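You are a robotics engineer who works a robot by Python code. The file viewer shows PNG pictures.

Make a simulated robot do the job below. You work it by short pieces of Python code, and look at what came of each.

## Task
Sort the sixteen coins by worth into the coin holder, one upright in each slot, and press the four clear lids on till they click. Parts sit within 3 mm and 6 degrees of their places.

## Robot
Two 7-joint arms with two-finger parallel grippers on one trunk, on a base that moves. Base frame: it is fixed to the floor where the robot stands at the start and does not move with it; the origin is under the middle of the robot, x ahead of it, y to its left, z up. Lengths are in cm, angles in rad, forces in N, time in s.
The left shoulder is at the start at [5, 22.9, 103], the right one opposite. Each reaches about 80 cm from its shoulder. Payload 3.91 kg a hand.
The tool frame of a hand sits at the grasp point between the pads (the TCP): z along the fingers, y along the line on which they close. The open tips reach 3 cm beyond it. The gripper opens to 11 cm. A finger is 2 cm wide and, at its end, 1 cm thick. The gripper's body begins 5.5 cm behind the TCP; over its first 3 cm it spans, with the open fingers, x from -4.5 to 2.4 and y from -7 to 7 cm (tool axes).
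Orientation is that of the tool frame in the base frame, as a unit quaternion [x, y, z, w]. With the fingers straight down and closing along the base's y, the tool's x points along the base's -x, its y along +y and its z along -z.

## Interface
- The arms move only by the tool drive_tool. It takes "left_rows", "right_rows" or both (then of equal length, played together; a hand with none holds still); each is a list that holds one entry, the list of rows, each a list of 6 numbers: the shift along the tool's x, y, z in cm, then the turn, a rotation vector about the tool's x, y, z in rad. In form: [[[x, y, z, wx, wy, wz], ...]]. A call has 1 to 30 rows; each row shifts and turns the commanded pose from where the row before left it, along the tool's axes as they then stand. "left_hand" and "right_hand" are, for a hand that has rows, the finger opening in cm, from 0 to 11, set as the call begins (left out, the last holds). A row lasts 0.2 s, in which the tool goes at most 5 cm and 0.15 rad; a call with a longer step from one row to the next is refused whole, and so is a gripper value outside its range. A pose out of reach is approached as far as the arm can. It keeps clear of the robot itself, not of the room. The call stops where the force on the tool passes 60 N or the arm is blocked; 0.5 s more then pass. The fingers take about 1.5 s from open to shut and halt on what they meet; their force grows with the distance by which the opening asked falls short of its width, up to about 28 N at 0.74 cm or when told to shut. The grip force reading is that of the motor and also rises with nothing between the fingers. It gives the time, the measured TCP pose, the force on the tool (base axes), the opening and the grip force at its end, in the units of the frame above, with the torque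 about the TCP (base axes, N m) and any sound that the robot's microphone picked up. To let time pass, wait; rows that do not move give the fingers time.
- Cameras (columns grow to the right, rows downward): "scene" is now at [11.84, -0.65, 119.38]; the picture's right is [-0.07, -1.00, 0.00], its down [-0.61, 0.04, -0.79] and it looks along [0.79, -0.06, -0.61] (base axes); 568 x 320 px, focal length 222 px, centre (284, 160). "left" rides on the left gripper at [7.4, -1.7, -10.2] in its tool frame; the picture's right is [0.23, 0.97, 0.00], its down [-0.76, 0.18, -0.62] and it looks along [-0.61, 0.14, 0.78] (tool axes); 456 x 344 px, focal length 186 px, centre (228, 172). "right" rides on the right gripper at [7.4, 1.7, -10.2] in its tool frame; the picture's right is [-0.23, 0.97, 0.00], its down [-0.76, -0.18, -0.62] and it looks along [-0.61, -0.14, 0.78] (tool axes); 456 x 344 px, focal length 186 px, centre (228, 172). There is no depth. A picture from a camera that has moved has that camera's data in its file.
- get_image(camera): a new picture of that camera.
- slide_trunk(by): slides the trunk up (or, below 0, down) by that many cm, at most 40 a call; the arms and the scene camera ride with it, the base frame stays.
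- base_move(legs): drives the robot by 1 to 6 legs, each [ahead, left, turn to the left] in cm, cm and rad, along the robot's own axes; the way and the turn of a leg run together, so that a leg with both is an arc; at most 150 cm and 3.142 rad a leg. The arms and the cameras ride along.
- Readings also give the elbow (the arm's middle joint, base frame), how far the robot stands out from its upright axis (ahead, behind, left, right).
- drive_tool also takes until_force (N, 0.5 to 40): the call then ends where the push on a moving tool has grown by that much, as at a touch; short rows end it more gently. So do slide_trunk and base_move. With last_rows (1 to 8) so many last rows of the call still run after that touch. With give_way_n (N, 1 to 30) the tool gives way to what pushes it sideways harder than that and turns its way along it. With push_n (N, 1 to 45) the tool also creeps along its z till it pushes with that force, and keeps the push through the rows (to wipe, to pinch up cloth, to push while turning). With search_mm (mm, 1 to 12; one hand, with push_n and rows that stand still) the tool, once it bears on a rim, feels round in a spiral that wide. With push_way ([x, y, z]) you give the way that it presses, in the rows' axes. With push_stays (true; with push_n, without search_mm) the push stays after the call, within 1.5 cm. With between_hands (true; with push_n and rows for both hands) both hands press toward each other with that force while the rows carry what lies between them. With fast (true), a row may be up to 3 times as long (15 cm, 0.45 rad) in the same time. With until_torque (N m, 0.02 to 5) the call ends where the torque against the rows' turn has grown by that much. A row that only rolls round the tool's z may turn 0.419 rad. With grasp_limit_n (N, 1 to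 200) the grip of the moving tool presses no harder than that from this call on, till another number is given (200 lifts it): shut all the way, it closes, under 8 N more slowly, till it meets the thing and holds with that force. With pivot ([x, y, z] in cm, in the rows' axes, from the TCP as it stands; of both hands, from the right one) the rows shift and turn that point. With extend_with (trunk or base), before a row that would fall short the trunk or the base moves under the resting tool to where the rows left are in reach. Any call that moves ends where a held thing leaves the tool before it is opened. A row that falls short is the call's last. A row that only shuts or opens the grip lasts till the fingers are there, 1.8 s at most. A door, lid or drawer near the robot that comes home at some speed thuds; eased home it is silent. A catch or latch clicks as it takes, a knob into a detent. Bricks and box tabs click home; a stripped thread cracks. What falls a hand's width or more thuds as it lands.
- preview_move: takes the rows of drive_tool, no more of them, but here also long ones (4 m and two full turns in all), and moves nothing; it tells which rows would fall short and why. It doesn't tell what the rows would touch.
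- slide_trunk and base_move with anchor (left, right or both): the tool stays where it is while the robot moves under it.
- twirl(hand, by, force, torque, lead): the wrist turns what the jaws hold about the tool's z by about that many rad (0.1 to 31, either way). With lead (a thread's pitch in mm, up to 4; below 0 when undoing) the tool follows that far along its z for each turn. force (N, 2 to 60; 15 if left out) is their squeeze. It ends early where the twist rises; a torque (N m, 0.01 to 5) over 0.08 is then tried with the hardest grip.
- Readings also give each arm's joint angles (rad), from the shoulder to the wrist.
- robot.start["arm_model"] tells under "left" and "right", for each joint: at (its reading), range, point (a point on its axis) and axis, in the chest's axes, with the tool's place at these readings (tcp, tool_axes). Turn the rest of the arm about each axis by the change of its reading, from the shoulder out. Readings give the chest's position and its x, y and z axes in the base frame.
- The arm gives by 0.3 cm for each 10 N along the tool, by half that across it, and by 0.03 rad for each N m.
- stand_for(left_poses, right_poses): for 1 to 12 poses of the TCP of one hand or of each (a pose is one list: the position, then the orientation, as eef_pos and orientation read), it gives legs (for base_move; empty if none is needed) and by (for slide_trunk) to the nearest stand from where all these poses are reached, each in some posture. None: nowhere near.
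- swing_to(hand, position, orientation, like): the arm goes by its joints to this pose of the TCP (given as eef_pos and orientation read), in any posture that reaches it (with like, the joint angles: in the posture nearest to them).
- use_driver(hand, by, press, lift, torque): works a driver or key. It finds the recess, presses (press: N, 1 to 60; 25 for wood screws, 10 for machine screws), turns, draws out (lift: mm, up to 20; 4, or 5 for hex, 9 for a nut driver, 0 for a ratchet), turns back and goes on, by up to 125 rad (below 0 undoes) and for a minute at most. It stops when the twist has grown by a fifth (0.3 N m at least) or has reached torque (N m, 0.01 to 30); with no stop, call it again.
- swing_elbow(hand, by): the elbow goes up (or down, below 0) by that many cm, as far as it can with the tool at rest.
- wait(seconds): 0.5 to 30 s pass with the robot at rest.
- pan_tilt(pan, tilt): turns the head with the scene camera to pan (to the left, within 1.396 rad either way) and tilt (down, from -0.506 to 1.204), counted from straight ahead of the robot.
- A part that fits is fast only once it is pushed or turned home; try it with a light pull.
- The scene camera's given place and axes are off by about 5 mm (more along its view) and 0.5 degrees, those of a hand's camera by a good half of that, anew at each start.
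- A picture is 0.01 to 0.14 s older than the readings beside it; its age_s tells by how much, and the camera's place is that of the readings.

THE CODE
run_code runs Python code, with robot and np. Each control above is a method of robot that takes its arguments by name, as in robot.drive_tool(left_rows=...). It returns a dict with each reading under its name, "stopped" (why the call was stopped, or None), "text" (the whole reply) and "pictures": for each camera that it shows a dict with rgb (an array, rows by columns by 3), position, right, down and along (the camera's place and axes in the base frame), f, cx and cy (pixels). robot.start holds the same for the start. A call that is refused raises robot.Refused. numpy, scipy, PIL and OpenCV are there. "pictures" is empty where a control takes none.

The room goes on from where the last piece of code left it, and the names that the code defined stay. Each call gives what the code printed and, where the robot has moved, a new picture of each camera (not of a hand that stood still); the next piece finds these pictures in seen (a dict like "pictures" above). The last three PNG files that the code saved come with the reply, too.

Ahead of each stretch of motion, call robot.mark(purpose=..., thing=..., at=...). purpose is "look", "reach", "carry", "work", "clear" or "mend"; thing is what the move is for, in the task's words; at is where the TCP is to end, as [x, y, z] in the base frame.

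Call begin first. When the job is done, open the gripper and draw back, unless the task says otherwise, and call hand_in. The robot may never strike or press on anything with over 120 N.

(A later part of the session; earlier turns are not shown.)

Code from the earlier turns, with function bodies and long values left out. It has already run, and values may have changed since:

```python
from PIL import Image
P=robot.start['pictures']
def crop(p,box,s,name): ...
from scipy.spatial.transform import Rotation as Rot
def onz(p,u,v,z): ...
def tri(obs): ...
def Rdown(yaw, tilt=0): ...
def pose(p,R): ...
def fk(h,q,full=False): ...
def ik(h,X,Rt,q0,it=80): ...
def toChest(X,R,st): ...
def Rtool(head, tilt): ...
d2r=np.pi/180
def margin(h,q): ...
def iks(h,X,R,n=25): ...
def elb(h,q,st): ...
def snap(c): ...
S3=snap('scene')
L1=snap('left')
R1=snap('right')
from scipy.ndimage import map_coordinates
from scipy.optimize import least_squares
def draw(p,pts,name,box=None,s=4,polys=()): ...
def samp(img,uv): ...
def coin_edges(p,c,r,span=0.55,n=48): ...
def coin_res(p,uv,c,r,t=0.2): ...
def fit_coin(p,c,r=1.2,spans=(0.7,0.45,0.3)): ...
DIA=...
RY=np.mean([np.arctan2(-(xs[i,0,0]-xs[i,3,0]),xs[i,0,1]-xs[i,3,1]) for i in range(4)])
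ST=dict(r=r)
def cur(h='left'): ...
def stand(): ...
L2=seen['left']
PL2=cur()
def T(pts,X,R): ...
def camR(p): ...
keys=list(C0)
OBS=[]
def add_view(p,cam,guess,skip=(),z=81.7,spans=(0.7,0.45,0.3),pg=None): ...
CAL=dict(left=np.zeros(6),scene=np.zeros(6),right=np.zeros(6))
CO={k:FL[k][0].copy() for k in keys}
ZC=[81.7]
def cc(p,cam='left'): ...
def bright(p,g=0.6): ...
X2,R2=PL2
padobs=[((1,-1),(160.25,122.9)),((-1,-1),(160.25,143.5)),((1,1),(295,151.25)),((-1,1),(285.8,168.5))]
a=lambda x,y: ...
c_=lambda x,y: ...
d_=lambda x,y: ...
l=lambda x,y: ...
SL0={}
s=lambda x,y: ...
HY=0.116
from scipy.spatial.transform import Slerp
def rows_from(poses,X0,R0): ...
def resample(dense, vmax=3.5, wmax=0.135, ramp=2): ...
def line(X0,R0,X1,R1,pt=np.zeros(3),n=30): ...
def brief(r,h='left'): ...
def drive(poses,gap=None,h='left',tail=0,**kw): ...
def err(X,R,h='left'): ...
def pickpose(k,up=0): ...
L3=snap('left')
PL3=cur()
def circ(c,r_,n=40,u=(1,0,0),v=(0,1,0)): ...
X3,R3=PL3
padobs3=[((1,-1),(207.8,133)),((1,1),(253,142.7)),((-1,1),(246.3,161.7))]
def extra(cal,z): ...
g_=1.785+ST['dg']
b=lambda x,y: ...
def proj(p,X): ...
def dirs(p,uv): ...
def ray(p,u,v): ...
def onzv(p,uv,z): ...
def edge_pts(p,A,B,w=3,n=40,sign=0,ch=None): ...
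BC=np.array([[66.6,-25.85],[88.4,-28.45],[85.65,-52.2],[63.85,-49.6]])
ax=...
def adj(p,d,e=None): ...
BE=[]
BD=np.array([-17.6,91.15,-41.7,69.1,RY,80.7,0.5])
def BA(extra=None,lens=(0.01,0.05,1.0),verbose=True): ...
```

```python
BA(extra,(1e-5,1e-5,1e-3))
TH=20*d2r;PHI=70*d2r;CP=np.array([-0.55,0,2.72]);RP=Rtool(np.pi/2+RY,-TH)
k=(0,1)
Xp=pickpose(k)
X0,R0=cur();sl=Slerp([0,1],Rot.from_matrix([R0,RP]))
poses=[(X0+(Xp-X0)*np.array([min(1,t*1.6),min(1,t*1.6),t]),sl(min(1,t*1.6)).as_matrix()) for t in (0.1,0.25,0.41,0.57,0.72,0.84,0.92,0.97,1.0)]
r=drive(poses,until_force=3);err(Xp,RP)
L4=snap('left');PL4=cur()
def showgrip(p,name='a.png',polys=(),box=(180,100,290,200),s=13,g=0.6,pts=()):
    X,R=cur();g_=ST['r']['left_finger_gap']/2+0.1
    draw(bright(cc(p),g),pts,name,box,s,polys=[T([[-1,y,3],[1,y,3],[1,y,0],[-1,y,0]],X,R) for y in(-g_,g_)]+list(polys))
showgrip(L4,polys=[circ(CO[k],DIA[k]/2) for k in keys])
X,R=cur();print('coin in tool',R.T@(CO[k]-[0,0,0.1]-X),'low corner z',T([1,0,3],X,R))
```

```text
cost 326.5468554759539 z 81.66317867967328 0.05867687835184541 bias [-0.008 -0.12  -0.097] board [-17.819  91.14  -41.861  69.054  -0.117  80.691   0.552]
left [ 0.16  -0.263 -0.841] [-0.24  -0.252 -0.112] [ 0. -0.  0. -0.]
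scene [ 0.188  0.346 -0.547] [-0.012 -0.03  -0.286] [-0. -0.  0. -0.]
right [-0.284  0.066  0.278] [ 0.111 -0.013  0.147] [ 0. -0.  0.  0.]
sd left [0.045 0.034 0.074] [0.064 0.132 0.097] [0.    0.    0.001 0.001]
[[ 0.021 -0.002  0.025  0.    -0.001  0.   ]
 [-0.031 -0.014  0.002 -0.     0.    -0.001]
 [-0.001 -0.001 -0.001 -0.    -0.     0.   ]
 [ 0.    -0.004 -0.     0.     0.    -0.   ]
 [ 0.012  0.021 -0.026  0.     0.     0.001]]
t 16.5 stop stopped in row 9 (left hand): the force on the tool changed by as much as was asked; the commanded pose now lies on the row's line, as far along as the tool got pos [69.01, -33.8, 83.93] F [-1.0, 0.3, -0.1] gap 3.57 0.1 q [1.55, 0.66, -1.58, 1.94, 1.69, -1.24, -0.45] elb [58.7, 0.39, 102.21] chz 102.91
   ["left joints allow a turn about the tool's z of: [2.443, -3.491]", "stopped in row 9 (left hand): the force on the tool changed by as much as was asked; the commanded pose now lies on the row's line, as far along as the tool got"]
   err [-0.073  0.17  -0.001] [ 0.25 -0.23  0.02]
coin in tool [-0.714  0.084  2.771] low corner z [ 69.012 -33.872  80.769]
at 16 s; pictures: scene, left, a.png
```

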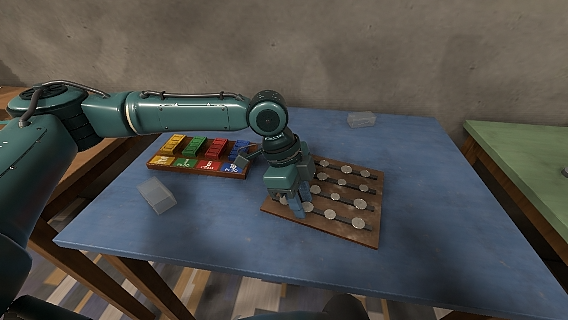

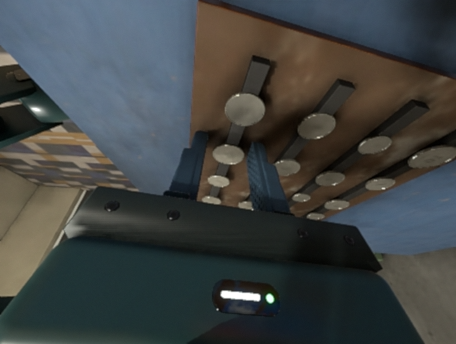

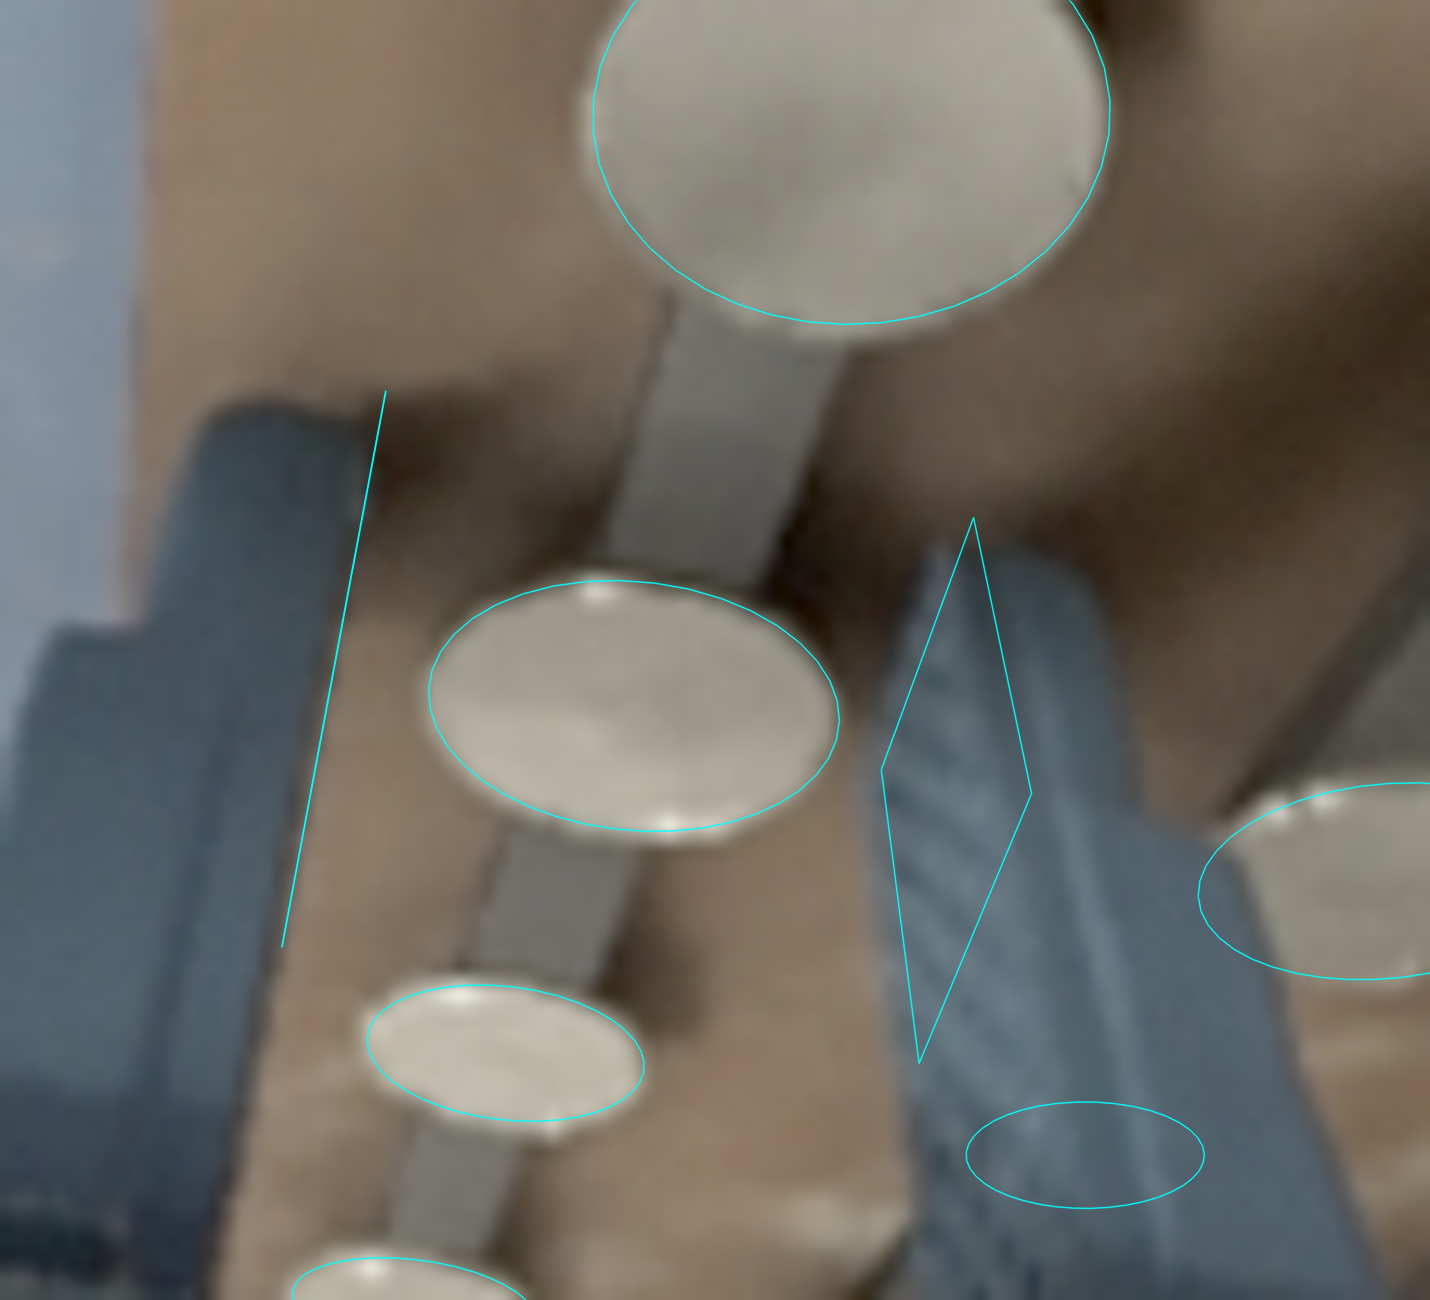

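```python
X0,R0=cur()
Xt=Xp+[0,0,0.02]
r=drive([(Xt,R0)],tail=1);err(Xt,RP)
r=drive([cur()],gap=0,grasp_limit_n=9,tail=2);err(Xt,RP)
L5=snap('left');PL5=cur()
showgrip(L5,polys=[circ(CO[k],DIA[k]/2) for k in keys])
X,R=cur();print('coin in tool',R.T@(CO[k]-[0,0,0.1]-X),'low corner z',T([1,0,3],X,R))
```

```text
t 16.9 stop None pos [68.99, -34.14, 83.95] F [-0.6, 0.4, 0.4] gap 3.57 0.0 q [1.55, 0.66, -1.58, 1.94, 1.69, -1.24, -0.44] elb [58.87, 0.52, 102.56] chz 102.92
   ["left joints allow a turn about the tool's z of: [2.443, -3.491]"]
   err [-0.093 -0.17  -0.001] [ 0.25 -0.23  0.02]
t 18.5 stop None pos [68.99, -34.14, 83.96] F [0.0, -0.3, 0.5] gap 2.59 7.7 q [1.55, 0.66, -1.58, 1.94, 1.69, -1.24, -0.44] elb [58.87, 0.52, 102.56] chz 102.92
   ["left joints allow a turn about the tool's z of: [2.443, -3.491]"]
   err [-0.093 -0.17   0.009] [ 0.09 -0.22  0.02]
coin in tool [-0.376  0.063  2.685] low corner z [ 68.992 -34.221  80.799]
at 19 s; pictures: scene, left, a.png
```

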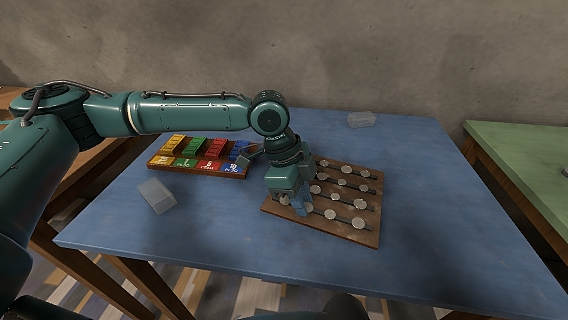

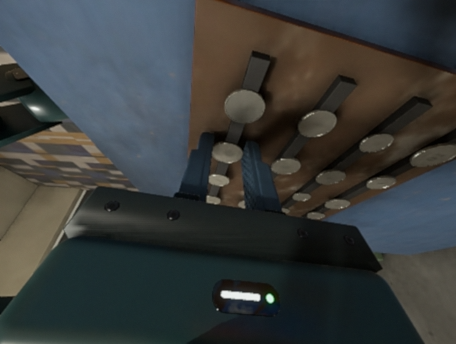

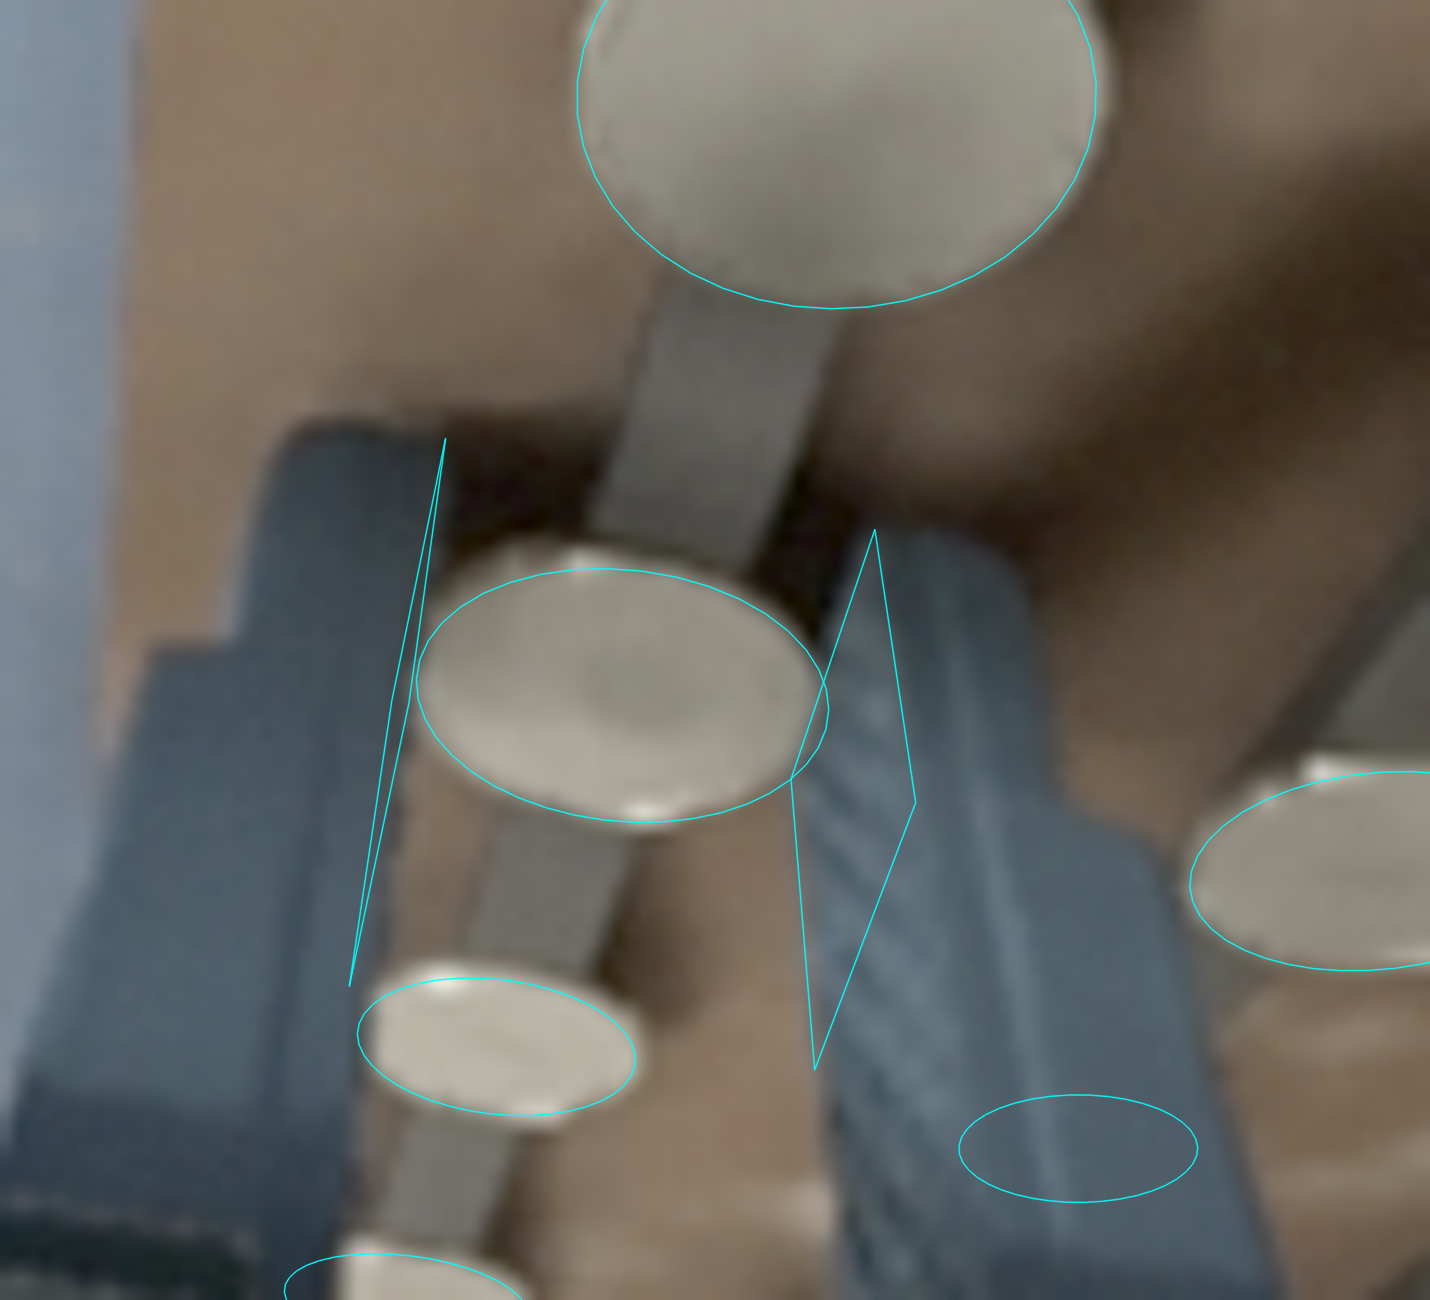

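```python
CMD={}
CMD['left']=(Xp+[-0.024,-0.083,0.02],RP)
def drive(poses,gap=None,h='left',tail=0,quiet=False,**kw):
    X0,R0=CMD[h];rows=rows_from(poses,X0,R0)+[[0]*6]*tail;allp=[(X0,R0)]+list(poses)+[poses[-1]]*tail
    for i in range(0,len(rows),30):
        a={h+'_rows':[rows[i:i+30]]}
        if gap is not None and i==0: a[h+'_hand']=gap
        r=robot.drive_tool(**a,**kw);ST['r']=r
        if r['stopped']: break
    CMD[h]=poses[-1]
    if r['stopped']:
        import re
        m=re.search(r'row (\d+)',r['stopped']);x,Rm=cur(h)
        if m and "row's line" in r['stopped']:
            j=i+int(m.group(1));A,B=allp[j-1],allp[j];dv=B[0]-A[0]
            t=(x-A[0])@dv/(dv@dv) if dv@dv>1e-9 else 0
            CMD[h]=(A[0]+dv*t,B[1])
        else: CMD[h]=(x,Rm)
    if not quiet or r['stopped']: brief(r,h)
    return r
def brief(r,h='left'):
    print('t',r['t'],'pos',r[h+'_eef_pos'],'F',r[h+'_force'],'gap',r[h+'_finger_gap'],r[h+'_grasp_force'],'q',np.round(r[h+'_joint angles'],2).tolist(),'elb',r[h+'_elbow'],'chz',r['chest position'][2])
    ex=[ln for ln in r['text'].split('\n') if not ln.startswith(('t:','left_','right_','trunk travel','robot x','stands out','chest ','head pan','left joints allow','right joints allow'))]
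    if ex: print('  ',ex)
def ss(t,a=0,b=1):
    t=np.clip((t-a)/(b-a),0,1);return t*t*(3-2*t)
def arc(P0,h0,t0,P1,h1,t1,ztop,pt,up=0.22,dn=0.22,n=120,o=(0.08,0.92),xy=(0.08,0.92)):
    out=[]
    for t in np.linspace(0,1,n):
        a=ss(t,*xy);b=np.clip((t-o[0])/(o[1]-o[0]),0,1);b=0.5*b+0.5*ss(b)
        Pc=P0+(P1-P0)*a
        Pc[2]=ztop+(P0[2]-ztop)*(1-np.sin(np.pi/2*min(1,t/(up*2))))+(P1[2]-ztop)*(1-np.sin(np.pi/2*min(1,(1-t)/(dn*2))))
        R=Rtool(h0+(h1-h0)*b,t0+(t1-t0)*b);out.append((Pc-R@pt,R))
    return out
BODY=np.array([[x,y,z] for x in(-2.5,2.4) for y in(-7,7) for z in(-5.5,-10)]+[[-4.5,y,z] for y in(-2.8,0,2.8) for z in(-5.5,-8,-10)]+[[10,y,-11] for y in(-4,0.5)]+[[8.2,y,-9.5] for y in (-4,0.5)]+[[4*np.cos(a),4*np.sin(a),z] for a in np.arange(8)*np.pi/4 for z in(-12,-19)])
hx=np.array([np.cos(HY),np.sin(HY),0]);hy=np.array([-np.sin(HY),np.cos(HY),0])
def height(Pts):
    Pts=np.atleast_2d(Pts);z=np.full(len(Pts),80.);d=Pts-SL0['b',0];u=d@hx;v=d@hy
    z[(u>-5.6)&(u<8.2)&(v>-4)&(v<22.5)]=82.1
    z[(u>-1.3)&(u<6.8)&(v>-2)&(v<20.6)]=85.0
    z[(Pts[:,0]>63)&(Pts[:,0]<89)&(Pts[:,1]<-25)&(Pts[:,1]>-53)]=81.7
    d=Pts[:,:2]-[63.15,-3.35];la=np.array([0.44,0.898]);z[(np.abs(d@la)<4.3)&(np.abs(d@[la[1],-la[0]])<2.3)]=83.35
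    return z
def clear(dense):
    c=[(lambda Q:(Q[:,2]-height(Q)).min())(T(BODY,X,R)) for X,R in dense];return round(min(c),2),int(np.argmin(c)),len(c)
Xg,Rg=PL5;CT=Rg.T@(CO[k]-[0,0,0.1]-Xg);CT[1]=0;print(CT)
Ph=np.r_[SL0['b',3][:2],83.55+1.35+1.0]
dense=arc(CMD['left'][0]+RP@CT,np.pi/2+RY,-TH,Ph,HY,PHI,88.5,CT,up=0.15,dn=0.13)
poses=resample(dense);print(len(poses),clear(dense))
pv=robot.preview_move(left_rows=[rows_from(poses,*CMD['left'])]);print(pv['text'])
```

```text
[-0.376  0.     2.685]
19 (np.float64(2.72), 119, 120)
every row is in reach
at 19 s; pictures: scene
```

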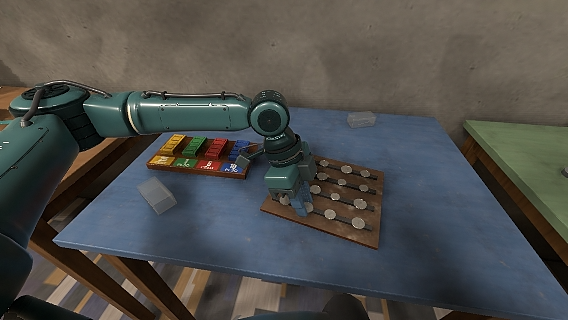

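```python
print(np.array([X+R@CT for X,R in poses])[[0,1,2,3,-4,-3,-2,-1]])
robot.mark(purpose="carry",thing="10 peso coin to the far blue slot",at=(poses[-1][0]-[0,0,1.6]).tolist())
r=drive(poses);err(*poses[-1])
L6=snap('left');PL6=cur();X,R=PL6
NT=Rg.T@np.array([0,0,1.]);UT=np.cross(NT,[0,1,0]);UT/=np.linalg.norm(UT)
def heldcirc(X,R,d,ct=None,nt=None,t=0.2):
    ct=CT if ct is None else ct;nt=NT if nt is None else nt;ut=np.cross(nt,[0,1,0]);ut/=np.linalg.norm(ut)
    return [T(circ(ct+nt*s_*t/2,d/2,u=ut,v=np.cross(nt,ut)),X,R) for s_ in(1,-1)]
draw(bright(cc(L6),0.75),list(SL0.values()),'a.png',(170,90,300,200),12,polys=heldcirc(X,R,2.7))
draw(bright(L6,0.75),[],'b.png',(40,60,330,220),6)
```

```text
[[ 68.908 -35.316  82.683]
 [ 68.926 -35.292  84.905]
 [ 69.437 -34.597  87.043]
 [ 70.262 -33.477  88.096]
 [ 83.179 -15.944  88.36 ]
 [ 83.886 -14.985  87.829]
 [ 84.097 -14.698  87.026]
 [ 84.097 -14.698  85.9  ]]
t 22.7 pos [81.7, -15.0, 87.09] F [0.3, -0.2, 0.9] gap 2.59 7.9 q [1.8, 0.97, -2.16, 2.17, 0.11, -1.19, -1.26] elb [52.22, 7.72, 105.6] chz 102.56
   err [-0.018 -0.025 -0.082] [ 0.06  0.24 -0.16]
at 23 s; pictures: scene, left, a.png, b.png
```

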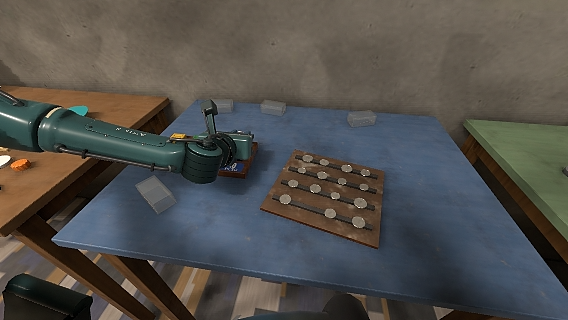

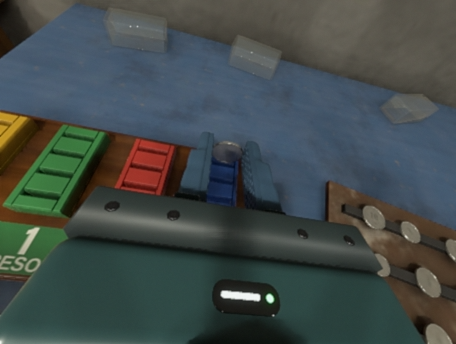

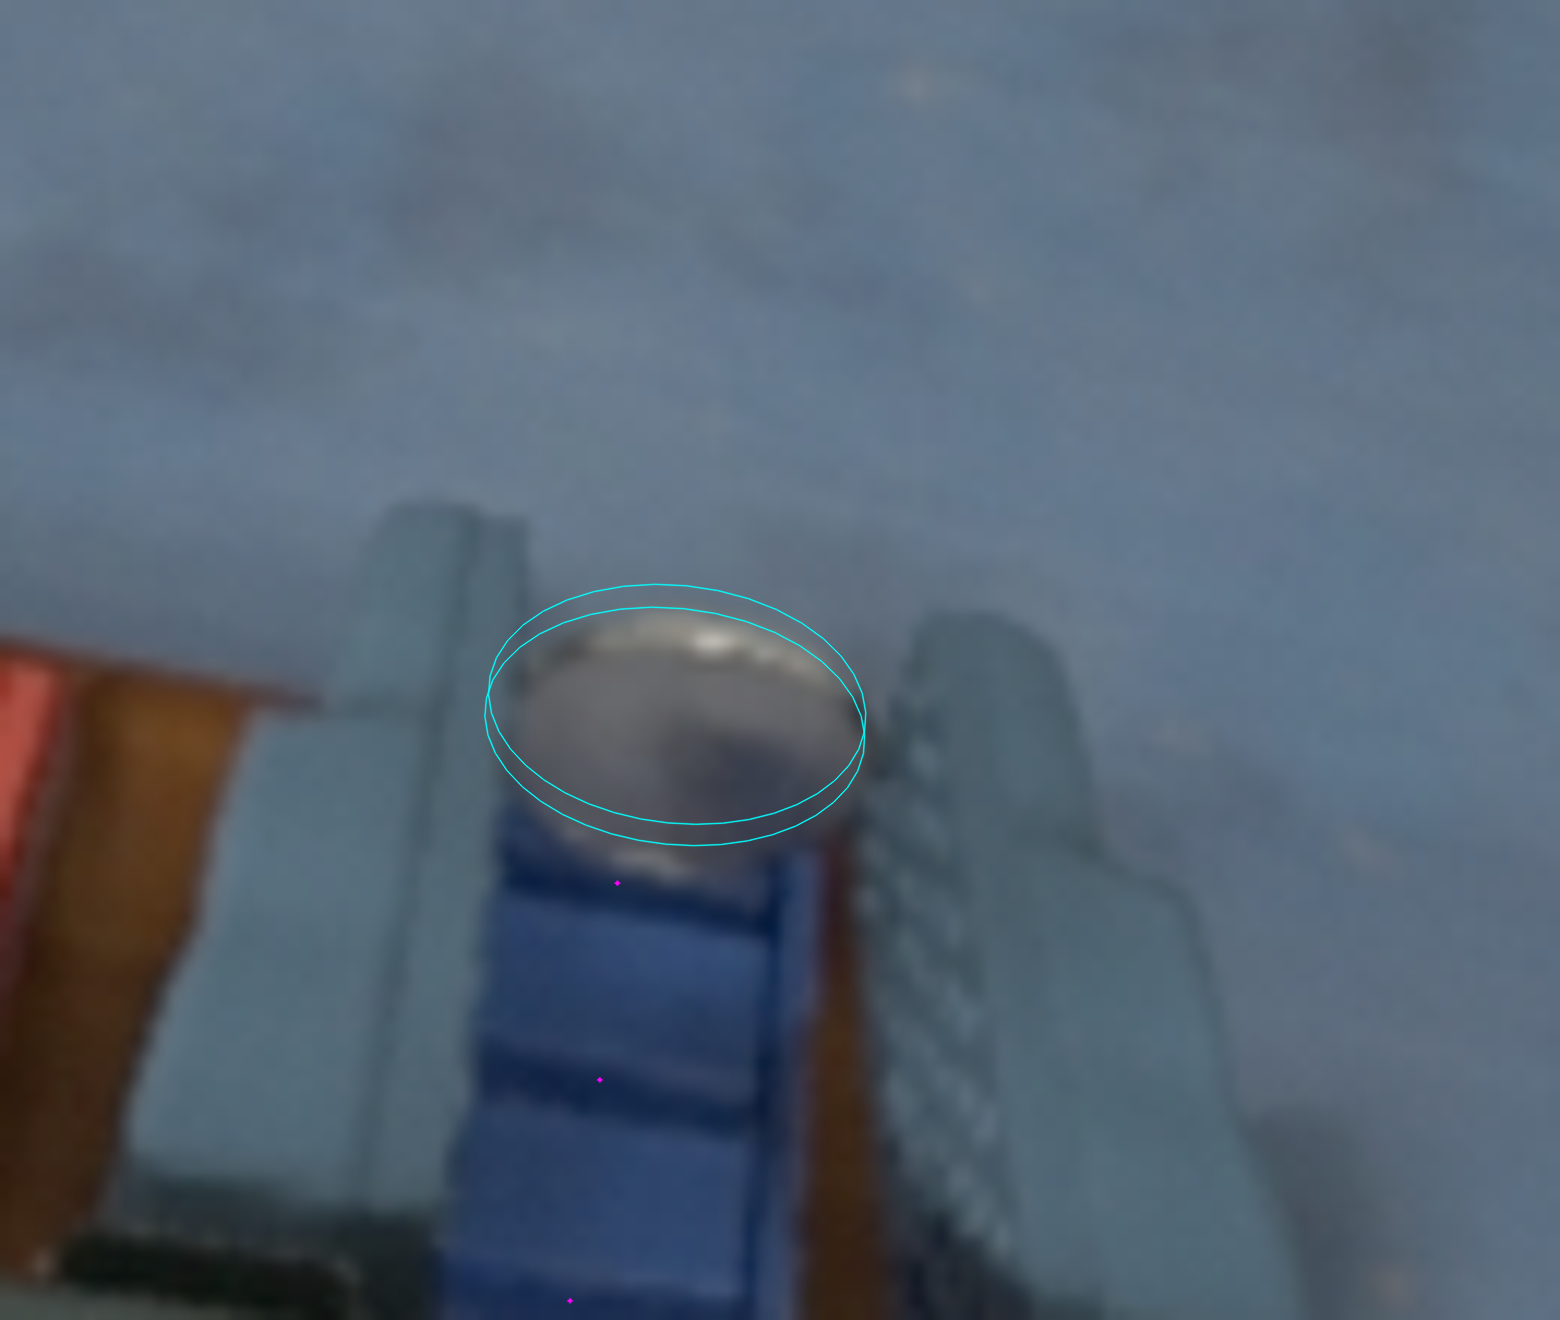

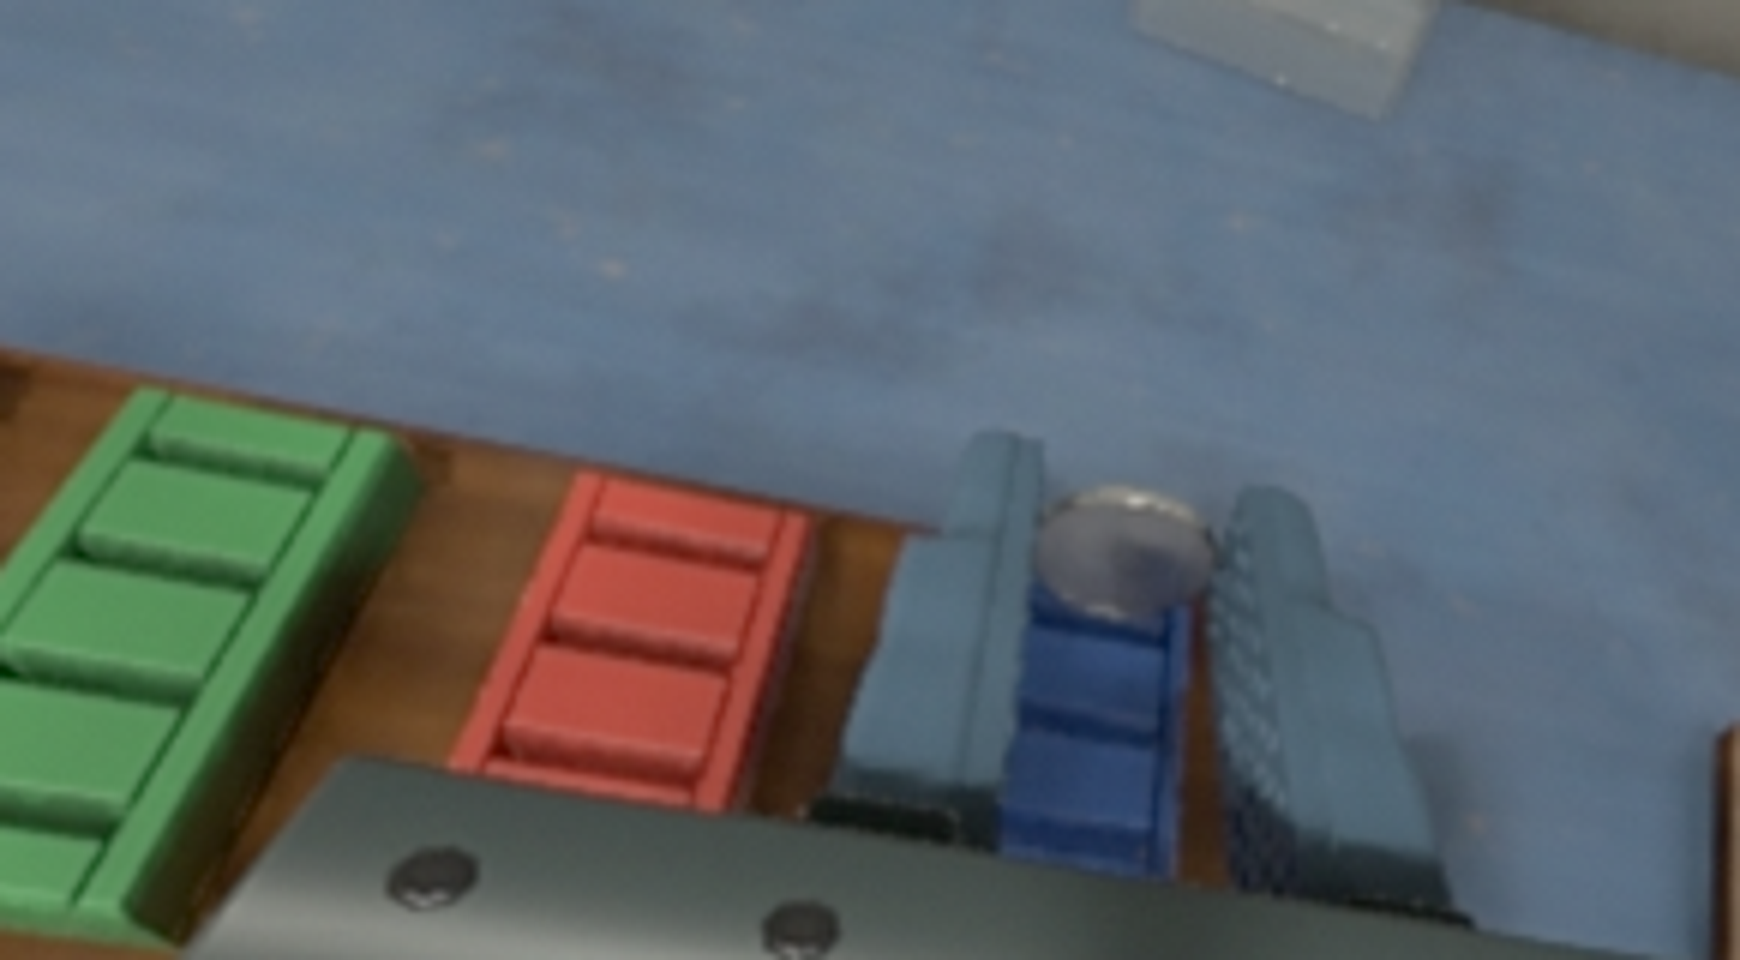

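```python
gi=robot.get_image(camera='left');print(gi.keys());print(gi['text'])
for nm,p,(X,R) in [('L2',L2,PL2),('L3',L3,PL3),('L4',L4,PL4),('L5',L5,PL5),('L6',L6,PL6),('new',gi['pictures']['left'],PL6),('seen',seen['left'],PL6)]:
    print(nm,p['position'],R.T@(p['position']-X),np.degrees(Rot.from_matrix(R.T@camR(p)).as_rotvec()),p['age_s'])
print(r['pictures'].keys())
for c,p in r['pictures'].items():
    if c=='left': X,R=PL6;print(p['position'],R.T@(p['position']-X),np.degrees(Rot.from_matrix(R.T@camR(p)).as_rotvec()))
X0_=np.array(robot.start['left_eef_pos']);R0_=Rot.from_quat(robot.start['left_orientation']).as_matrix();p=P['left']
print(R0_.T@(p['position']-X0_),np.degrees(Rot.from_matrix(R0_.T@camR(p)).as_rotvec()))
```

```text
dict_keys(['stopped', 'text', 'taken', 'pictures'])
taken
L2 [ 71.24 -26.2  105.14] [  7.383  -1.797 -10.17 ] [-32.532 -25.751  73.687] 0.047
L3 [ 68.58 -23.29  93.46] [  7.243  -1.908 -10.132] [-32.383 -25.721  73.748] 0.018
L4 [ 68.33 -23.49  91.04] [  7.159  -1.871 -10.127] [-32.496 -26.046  73.608] 0.039
L5 [ 68.41 -23.58  91.07] [  7.375  -1.8   -10.236] [-32.352 -25.839  73.726] 0.021
L6 [ 74.31 -14.15  97.49] [  7.251  -1.696 -10.395] [-32.465 -25.89   73.722] 0.039
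new [ 74.31 -14.15  97.49] [  7.251  -1.696 -10.395] [-32.465 -25.89   73.722] 0.039
seen [ 74.31 -14.15  97.49] [  7.251  -1.696 -10.395] [-32.465 -25.89   73.722] 0.039
dict_keys([])
[  7.31  -1.72 -10.26] [-32.441 -25.866  73.765]
at 23 s; pictures: none, as the robot has not moved
```

```python
def rect(p,O,ux,uy,ur,vr,ppc=60,order=3):
    us=np.arange(ur[1],ur[0],-1/ppc);vs=np.arange(vr[1],vr[0],-1/ppc)
    G=O+us[:,None,None]*ux+vs[None,:,None]*uy;uv=proj(p,G)
    im=np.stack([map_coordinates(p['rgb'][...,c].astype(float),[uv[...,1]-0.5,uv[...,0]-0.5],order=order,mode='nearest') for c in range(3)],-1)
    return np.clip(im,0,255),us,vs
O=np.r_[SL0['b',0][:2],83.55]
im,us,vs=rect(cc(L6),O,hx,hy,(-2,7.5),(-2.5,21),70)
Image.fromarray((255*(im/255)**0.75).astype(np.uint8)).save('a.png')
import matplotlib;matplotlib.use('Agg');import matplotlib.pyplot as plt
fig,ax=plt.subplots(3,2,figsize=(16,10))
for i,(v0,ch) in enumerate([(0,2),(6.2,0),(12.4,1)]):
    ax[i,0].plot(us,im[:,np.abs(vs-v0)<0.6,ch].mean(1));ax[i,0].set_xticks(np.arange(-2,7.5,0.5));ax[i,0].grid()
    m=np.abs(vs-v0)<2.5;ax[i,1].plot(vs[m],im[(us>2.3)&(us<3.1)][:,m,ch].mean(0));ax[i,1].plot(vs[m],im[(us>4.1)&(us<4.9)][:,m,ch].mean(0));ax[i,1].grid()
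plt.tight_layout();plt.savefig('b.png',dpi=90)
```

```text
Traceback (most recent call last):
  File "code29", line 10, in <module>
    import matplotlib;matplotlib.use('Agg');import matplotlib.pyplot as plt
    ^^^^^^^^^^^^^^^^^
ModuleNotFoundError: No module named 'matplotlib'
at 23 s; pictures: a.png
```

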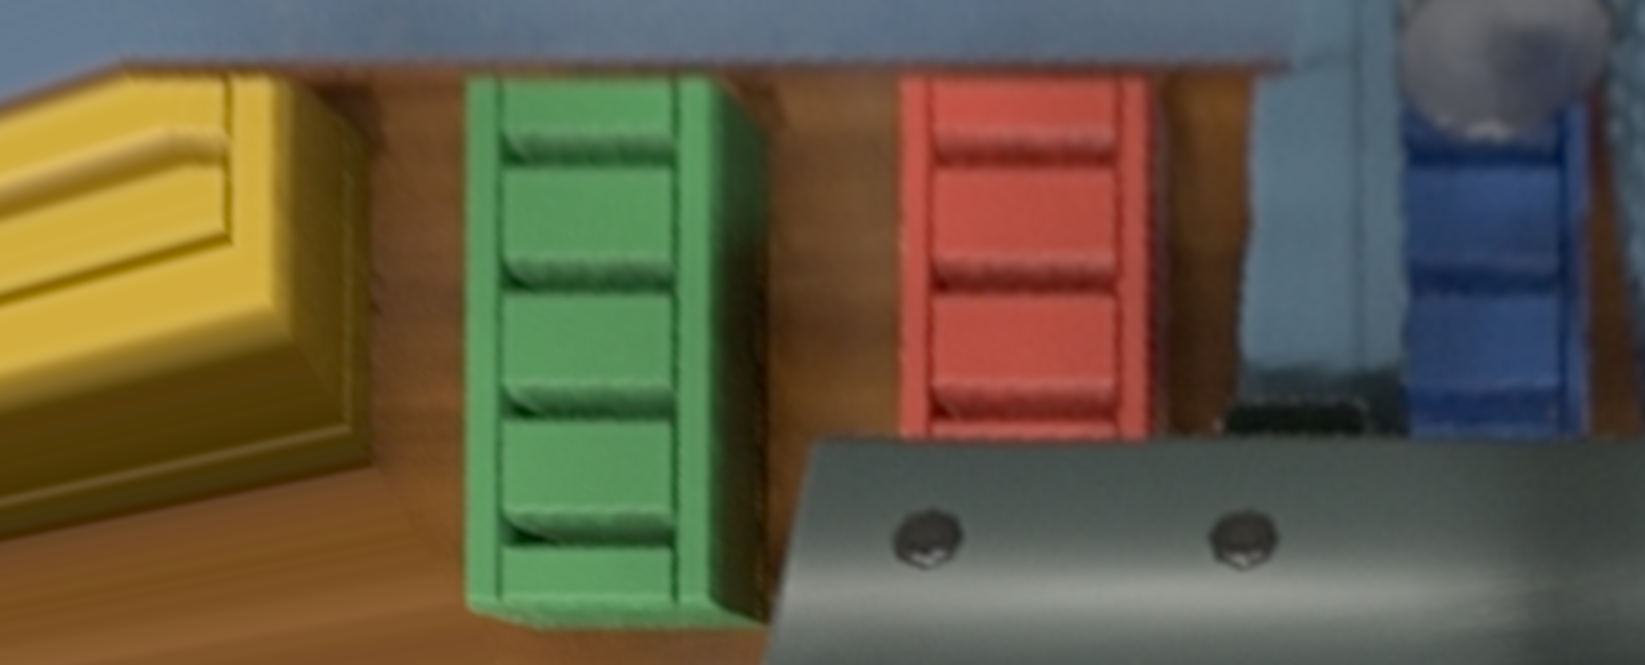

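```python
# --- camera pose from the coins that lie on the rack
def perturb(q,e,about):
    Rd=Rot.from_rotvec(e[3:]).as_matrix();Rn=Rd@camR(q);o=about+Rd@(q['position']-about)+e[:3]
    q=dict(q);q.update(position=o,right=Rn[:,0],down=Rn[:,1],along=Rn[:,2]);return q
def coin_obs(q,ks,excl=None):
    o={}
    for k_ in ks:
        uv=proj(q,CO[k_])
        if not(15<uv[0]<440 and 10<uv[1]<200): continue
        c,rr,uv,m=fit_coin(q,CO[k_],DIA[k_]/2,(0.4,0.3))
        if m<0.045 and abs(2*rr-DIA[k_])<0.15: o[k_]=uv[np.abs(coin_res(q,uv,c,rr))<0.1]
    return o
o4=coin_obs(cc(L4),[k_ for k_ in keys if k_ not in[(1,1),(1,2),(1,3),(2,3),(0,3),(2,2),(3,3)]]);o5=coin_obs(cc(L5),[k_ for k_ in keys if k_ not in[(0,1),(0,2),(1,1),(1,2),(1,3),(2,3),(0,3),(2,2),(3,3)]])
print(o4.keys(),o5.keys())
OBS+=[(L4,'left',o4),(L5,'left',o5)]
import inspect
_f=BA
SIG=np.array([.06,.06,.06,.002,.002,.002])
def BA2():
    cams=['left','scene','right'];n=len(OBS)
    def un(x): return {c:np.r_[x[6*i:6*i+6],0,0,0,0] for i,c in enumerate(cams)},x[18:50].reshape(16,2),x[50],x[51:54],x[54:].reshape(n,6)
    def f(x):
        cal,xy,z,bias,E=un(x);out=[]
        for (p,cam,o),e in zip(OBS,E):
            q=adj(p,cal[cam],e)
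            for k,uv in o.items():
                c=np.r_[xy[keys.index(k)],z];sc=np.linalg.norm(c-q['position'])/p['f']
                rs=(coin_res(q,uv,c,DIA[k]/2)/sc-bias[cams.index(cam)])/0.5
                out.append(np.sign(rs)*np.sqrt(np.log1p(rs**2)))
            out.append(e/SIG)
        for c in cams: out.append(cal[c][:6]/(np.array([.25,.25,.5,.005,.005,.005])*(1.7 if c=='scene' else 1)))
        out.append(bias/0.3)
        def res(dg): return np.concatenate([(padpx(cal['left'],[sx*0.97,sy*(g0+dg),2.97])-uv)/0.8 for g0,po in((5.5,padobs),(1.785,padobs3)) for (sx,sy),uv in po])
        r0=res(0.1);j=(res(0.11)-r0)/0.01;dg=-(j@r0)/(j@j);ST['dg']=0.1+dg;ST['pr']=(r0+j*dg)*0.8;out.append(r0+j*dg)
        return np.concatenate(out)
    x0=np.r_[CAL['left'][:6],CAL['scene'][:6],CAL['right'][:6],np.array([CO[k][:2] for k in keys]).ravel(),ZC[0],np.zeros(3),np.zeros(6*n)]
    s_=least_squares(f,x0,x_scale='jac');cal,xy,z,bias,E=un(s_.x);CAL.update(cal);ZC[0]=z
    for k,v in zip(keys,xy): CO[k]=np.r_[v,z]
    print('z',z,'bias',bias,'dg',ST['dg'],ST['pr']);print(cal['left'][:3],np.degrees(cal['left'][3:6]));print(np.c_[E[:,:3],np.degrees(E[:,3:])].round(2));return E
MP=np.array([7.36,-1.72,-10.21]);MR=Rot.from_rotvec(np.radians([-32.44,-25.86,73.72])).as_matrix()
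NOM=dict(position=MP,right=MR[:,0],down=MR[:,1],along=MR[:,2],f=186.4,cx=228.,cy=172.)
def padpx(cal,pt): return proj(adj(NOM,cal),pt)
E=BA2()
def toolcam(): return adj(NOM,CAL['left'])
def tool_of(q):
    tc=toolcam();R=camR(q)@camR(tc).T;return q['position']-R@tc['position'],R
for nm,p,e,PLx in(('L4',L4,E[-2],PL4),('L5',L5,E[-1],PL5)):
    q=adj(p,CAL['left'],e);X,R=tool_of(q);c,rr,uv,m=fit_coin(q,CO[0,1],1.35,(0.4,0.3))
    print(nm,X,PLx[0],'coin',c,2*rr,m,'in tool',R.T@(c-[0,0,0.1]-X),R.T@[0,0,1],'corner',T([1,0,3],X,R))
```

```text
dict_keys([(0, 0), (0, 1), (0, 2), (1, 0), (2, 0), (2, 1)]) dict_keys([(0, 0), (1, 0), (2, 0)])
z 81.63503167648449 bias [ 0.026 -0.074 -0.062] dg 0.19969786947091803 [ 0.324  0.189  0.187  0.527 -0.651  0.054 -0.658 -0.073 -0.569 -0.071  0.706  0.031  0.761 -0.724]
[ 0.046 -0.274 -1.058] [-0.24  -0.141 -0.074]
[[ 0.03  0.01  0.12  0.06 -0.11  0.03]
 [-0.03 -0.05  0.01  0.    0.   -0.06]
 [-0.01 -0.   -0.   -0.01 -0.    0.01]
 [-0.   -0.03  0.    0.01  0.01 -0.01]
 [ 0.03 -0.03 -0.07  0.01  0.1   0.05]
 [ 0.01  0.09 -0.02  0.14 -0.    0.  ]
 [-0.03  0.01 -0.04 -0.07 -0.04 -0.06]]
L4 [ 68.835 -33.91   83.9  ] [ 69.01 -33.8   83.93] coin [ 68.829 -35.396  81.635] 2.5989750843552266 0.02546854087528927 in tool [-0.589  0.166  2.725] [-0.338  0.001 -0.941] corner [ 68.831 -33.983  80.738]
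L5 [ 68.873 -34.096  83.934] [ 68.99 -34.14  83.96] coin [ 68.736 -35.425  81.635] 2.592631310771514 0.02428019904076717 in tool [-0.44   0.015  2.711] [-0.34   0.004 -0.94 ] corner [ 68.874 -34.176  80.773]
at 23 s; pictures: none, as the robot has not moved
```

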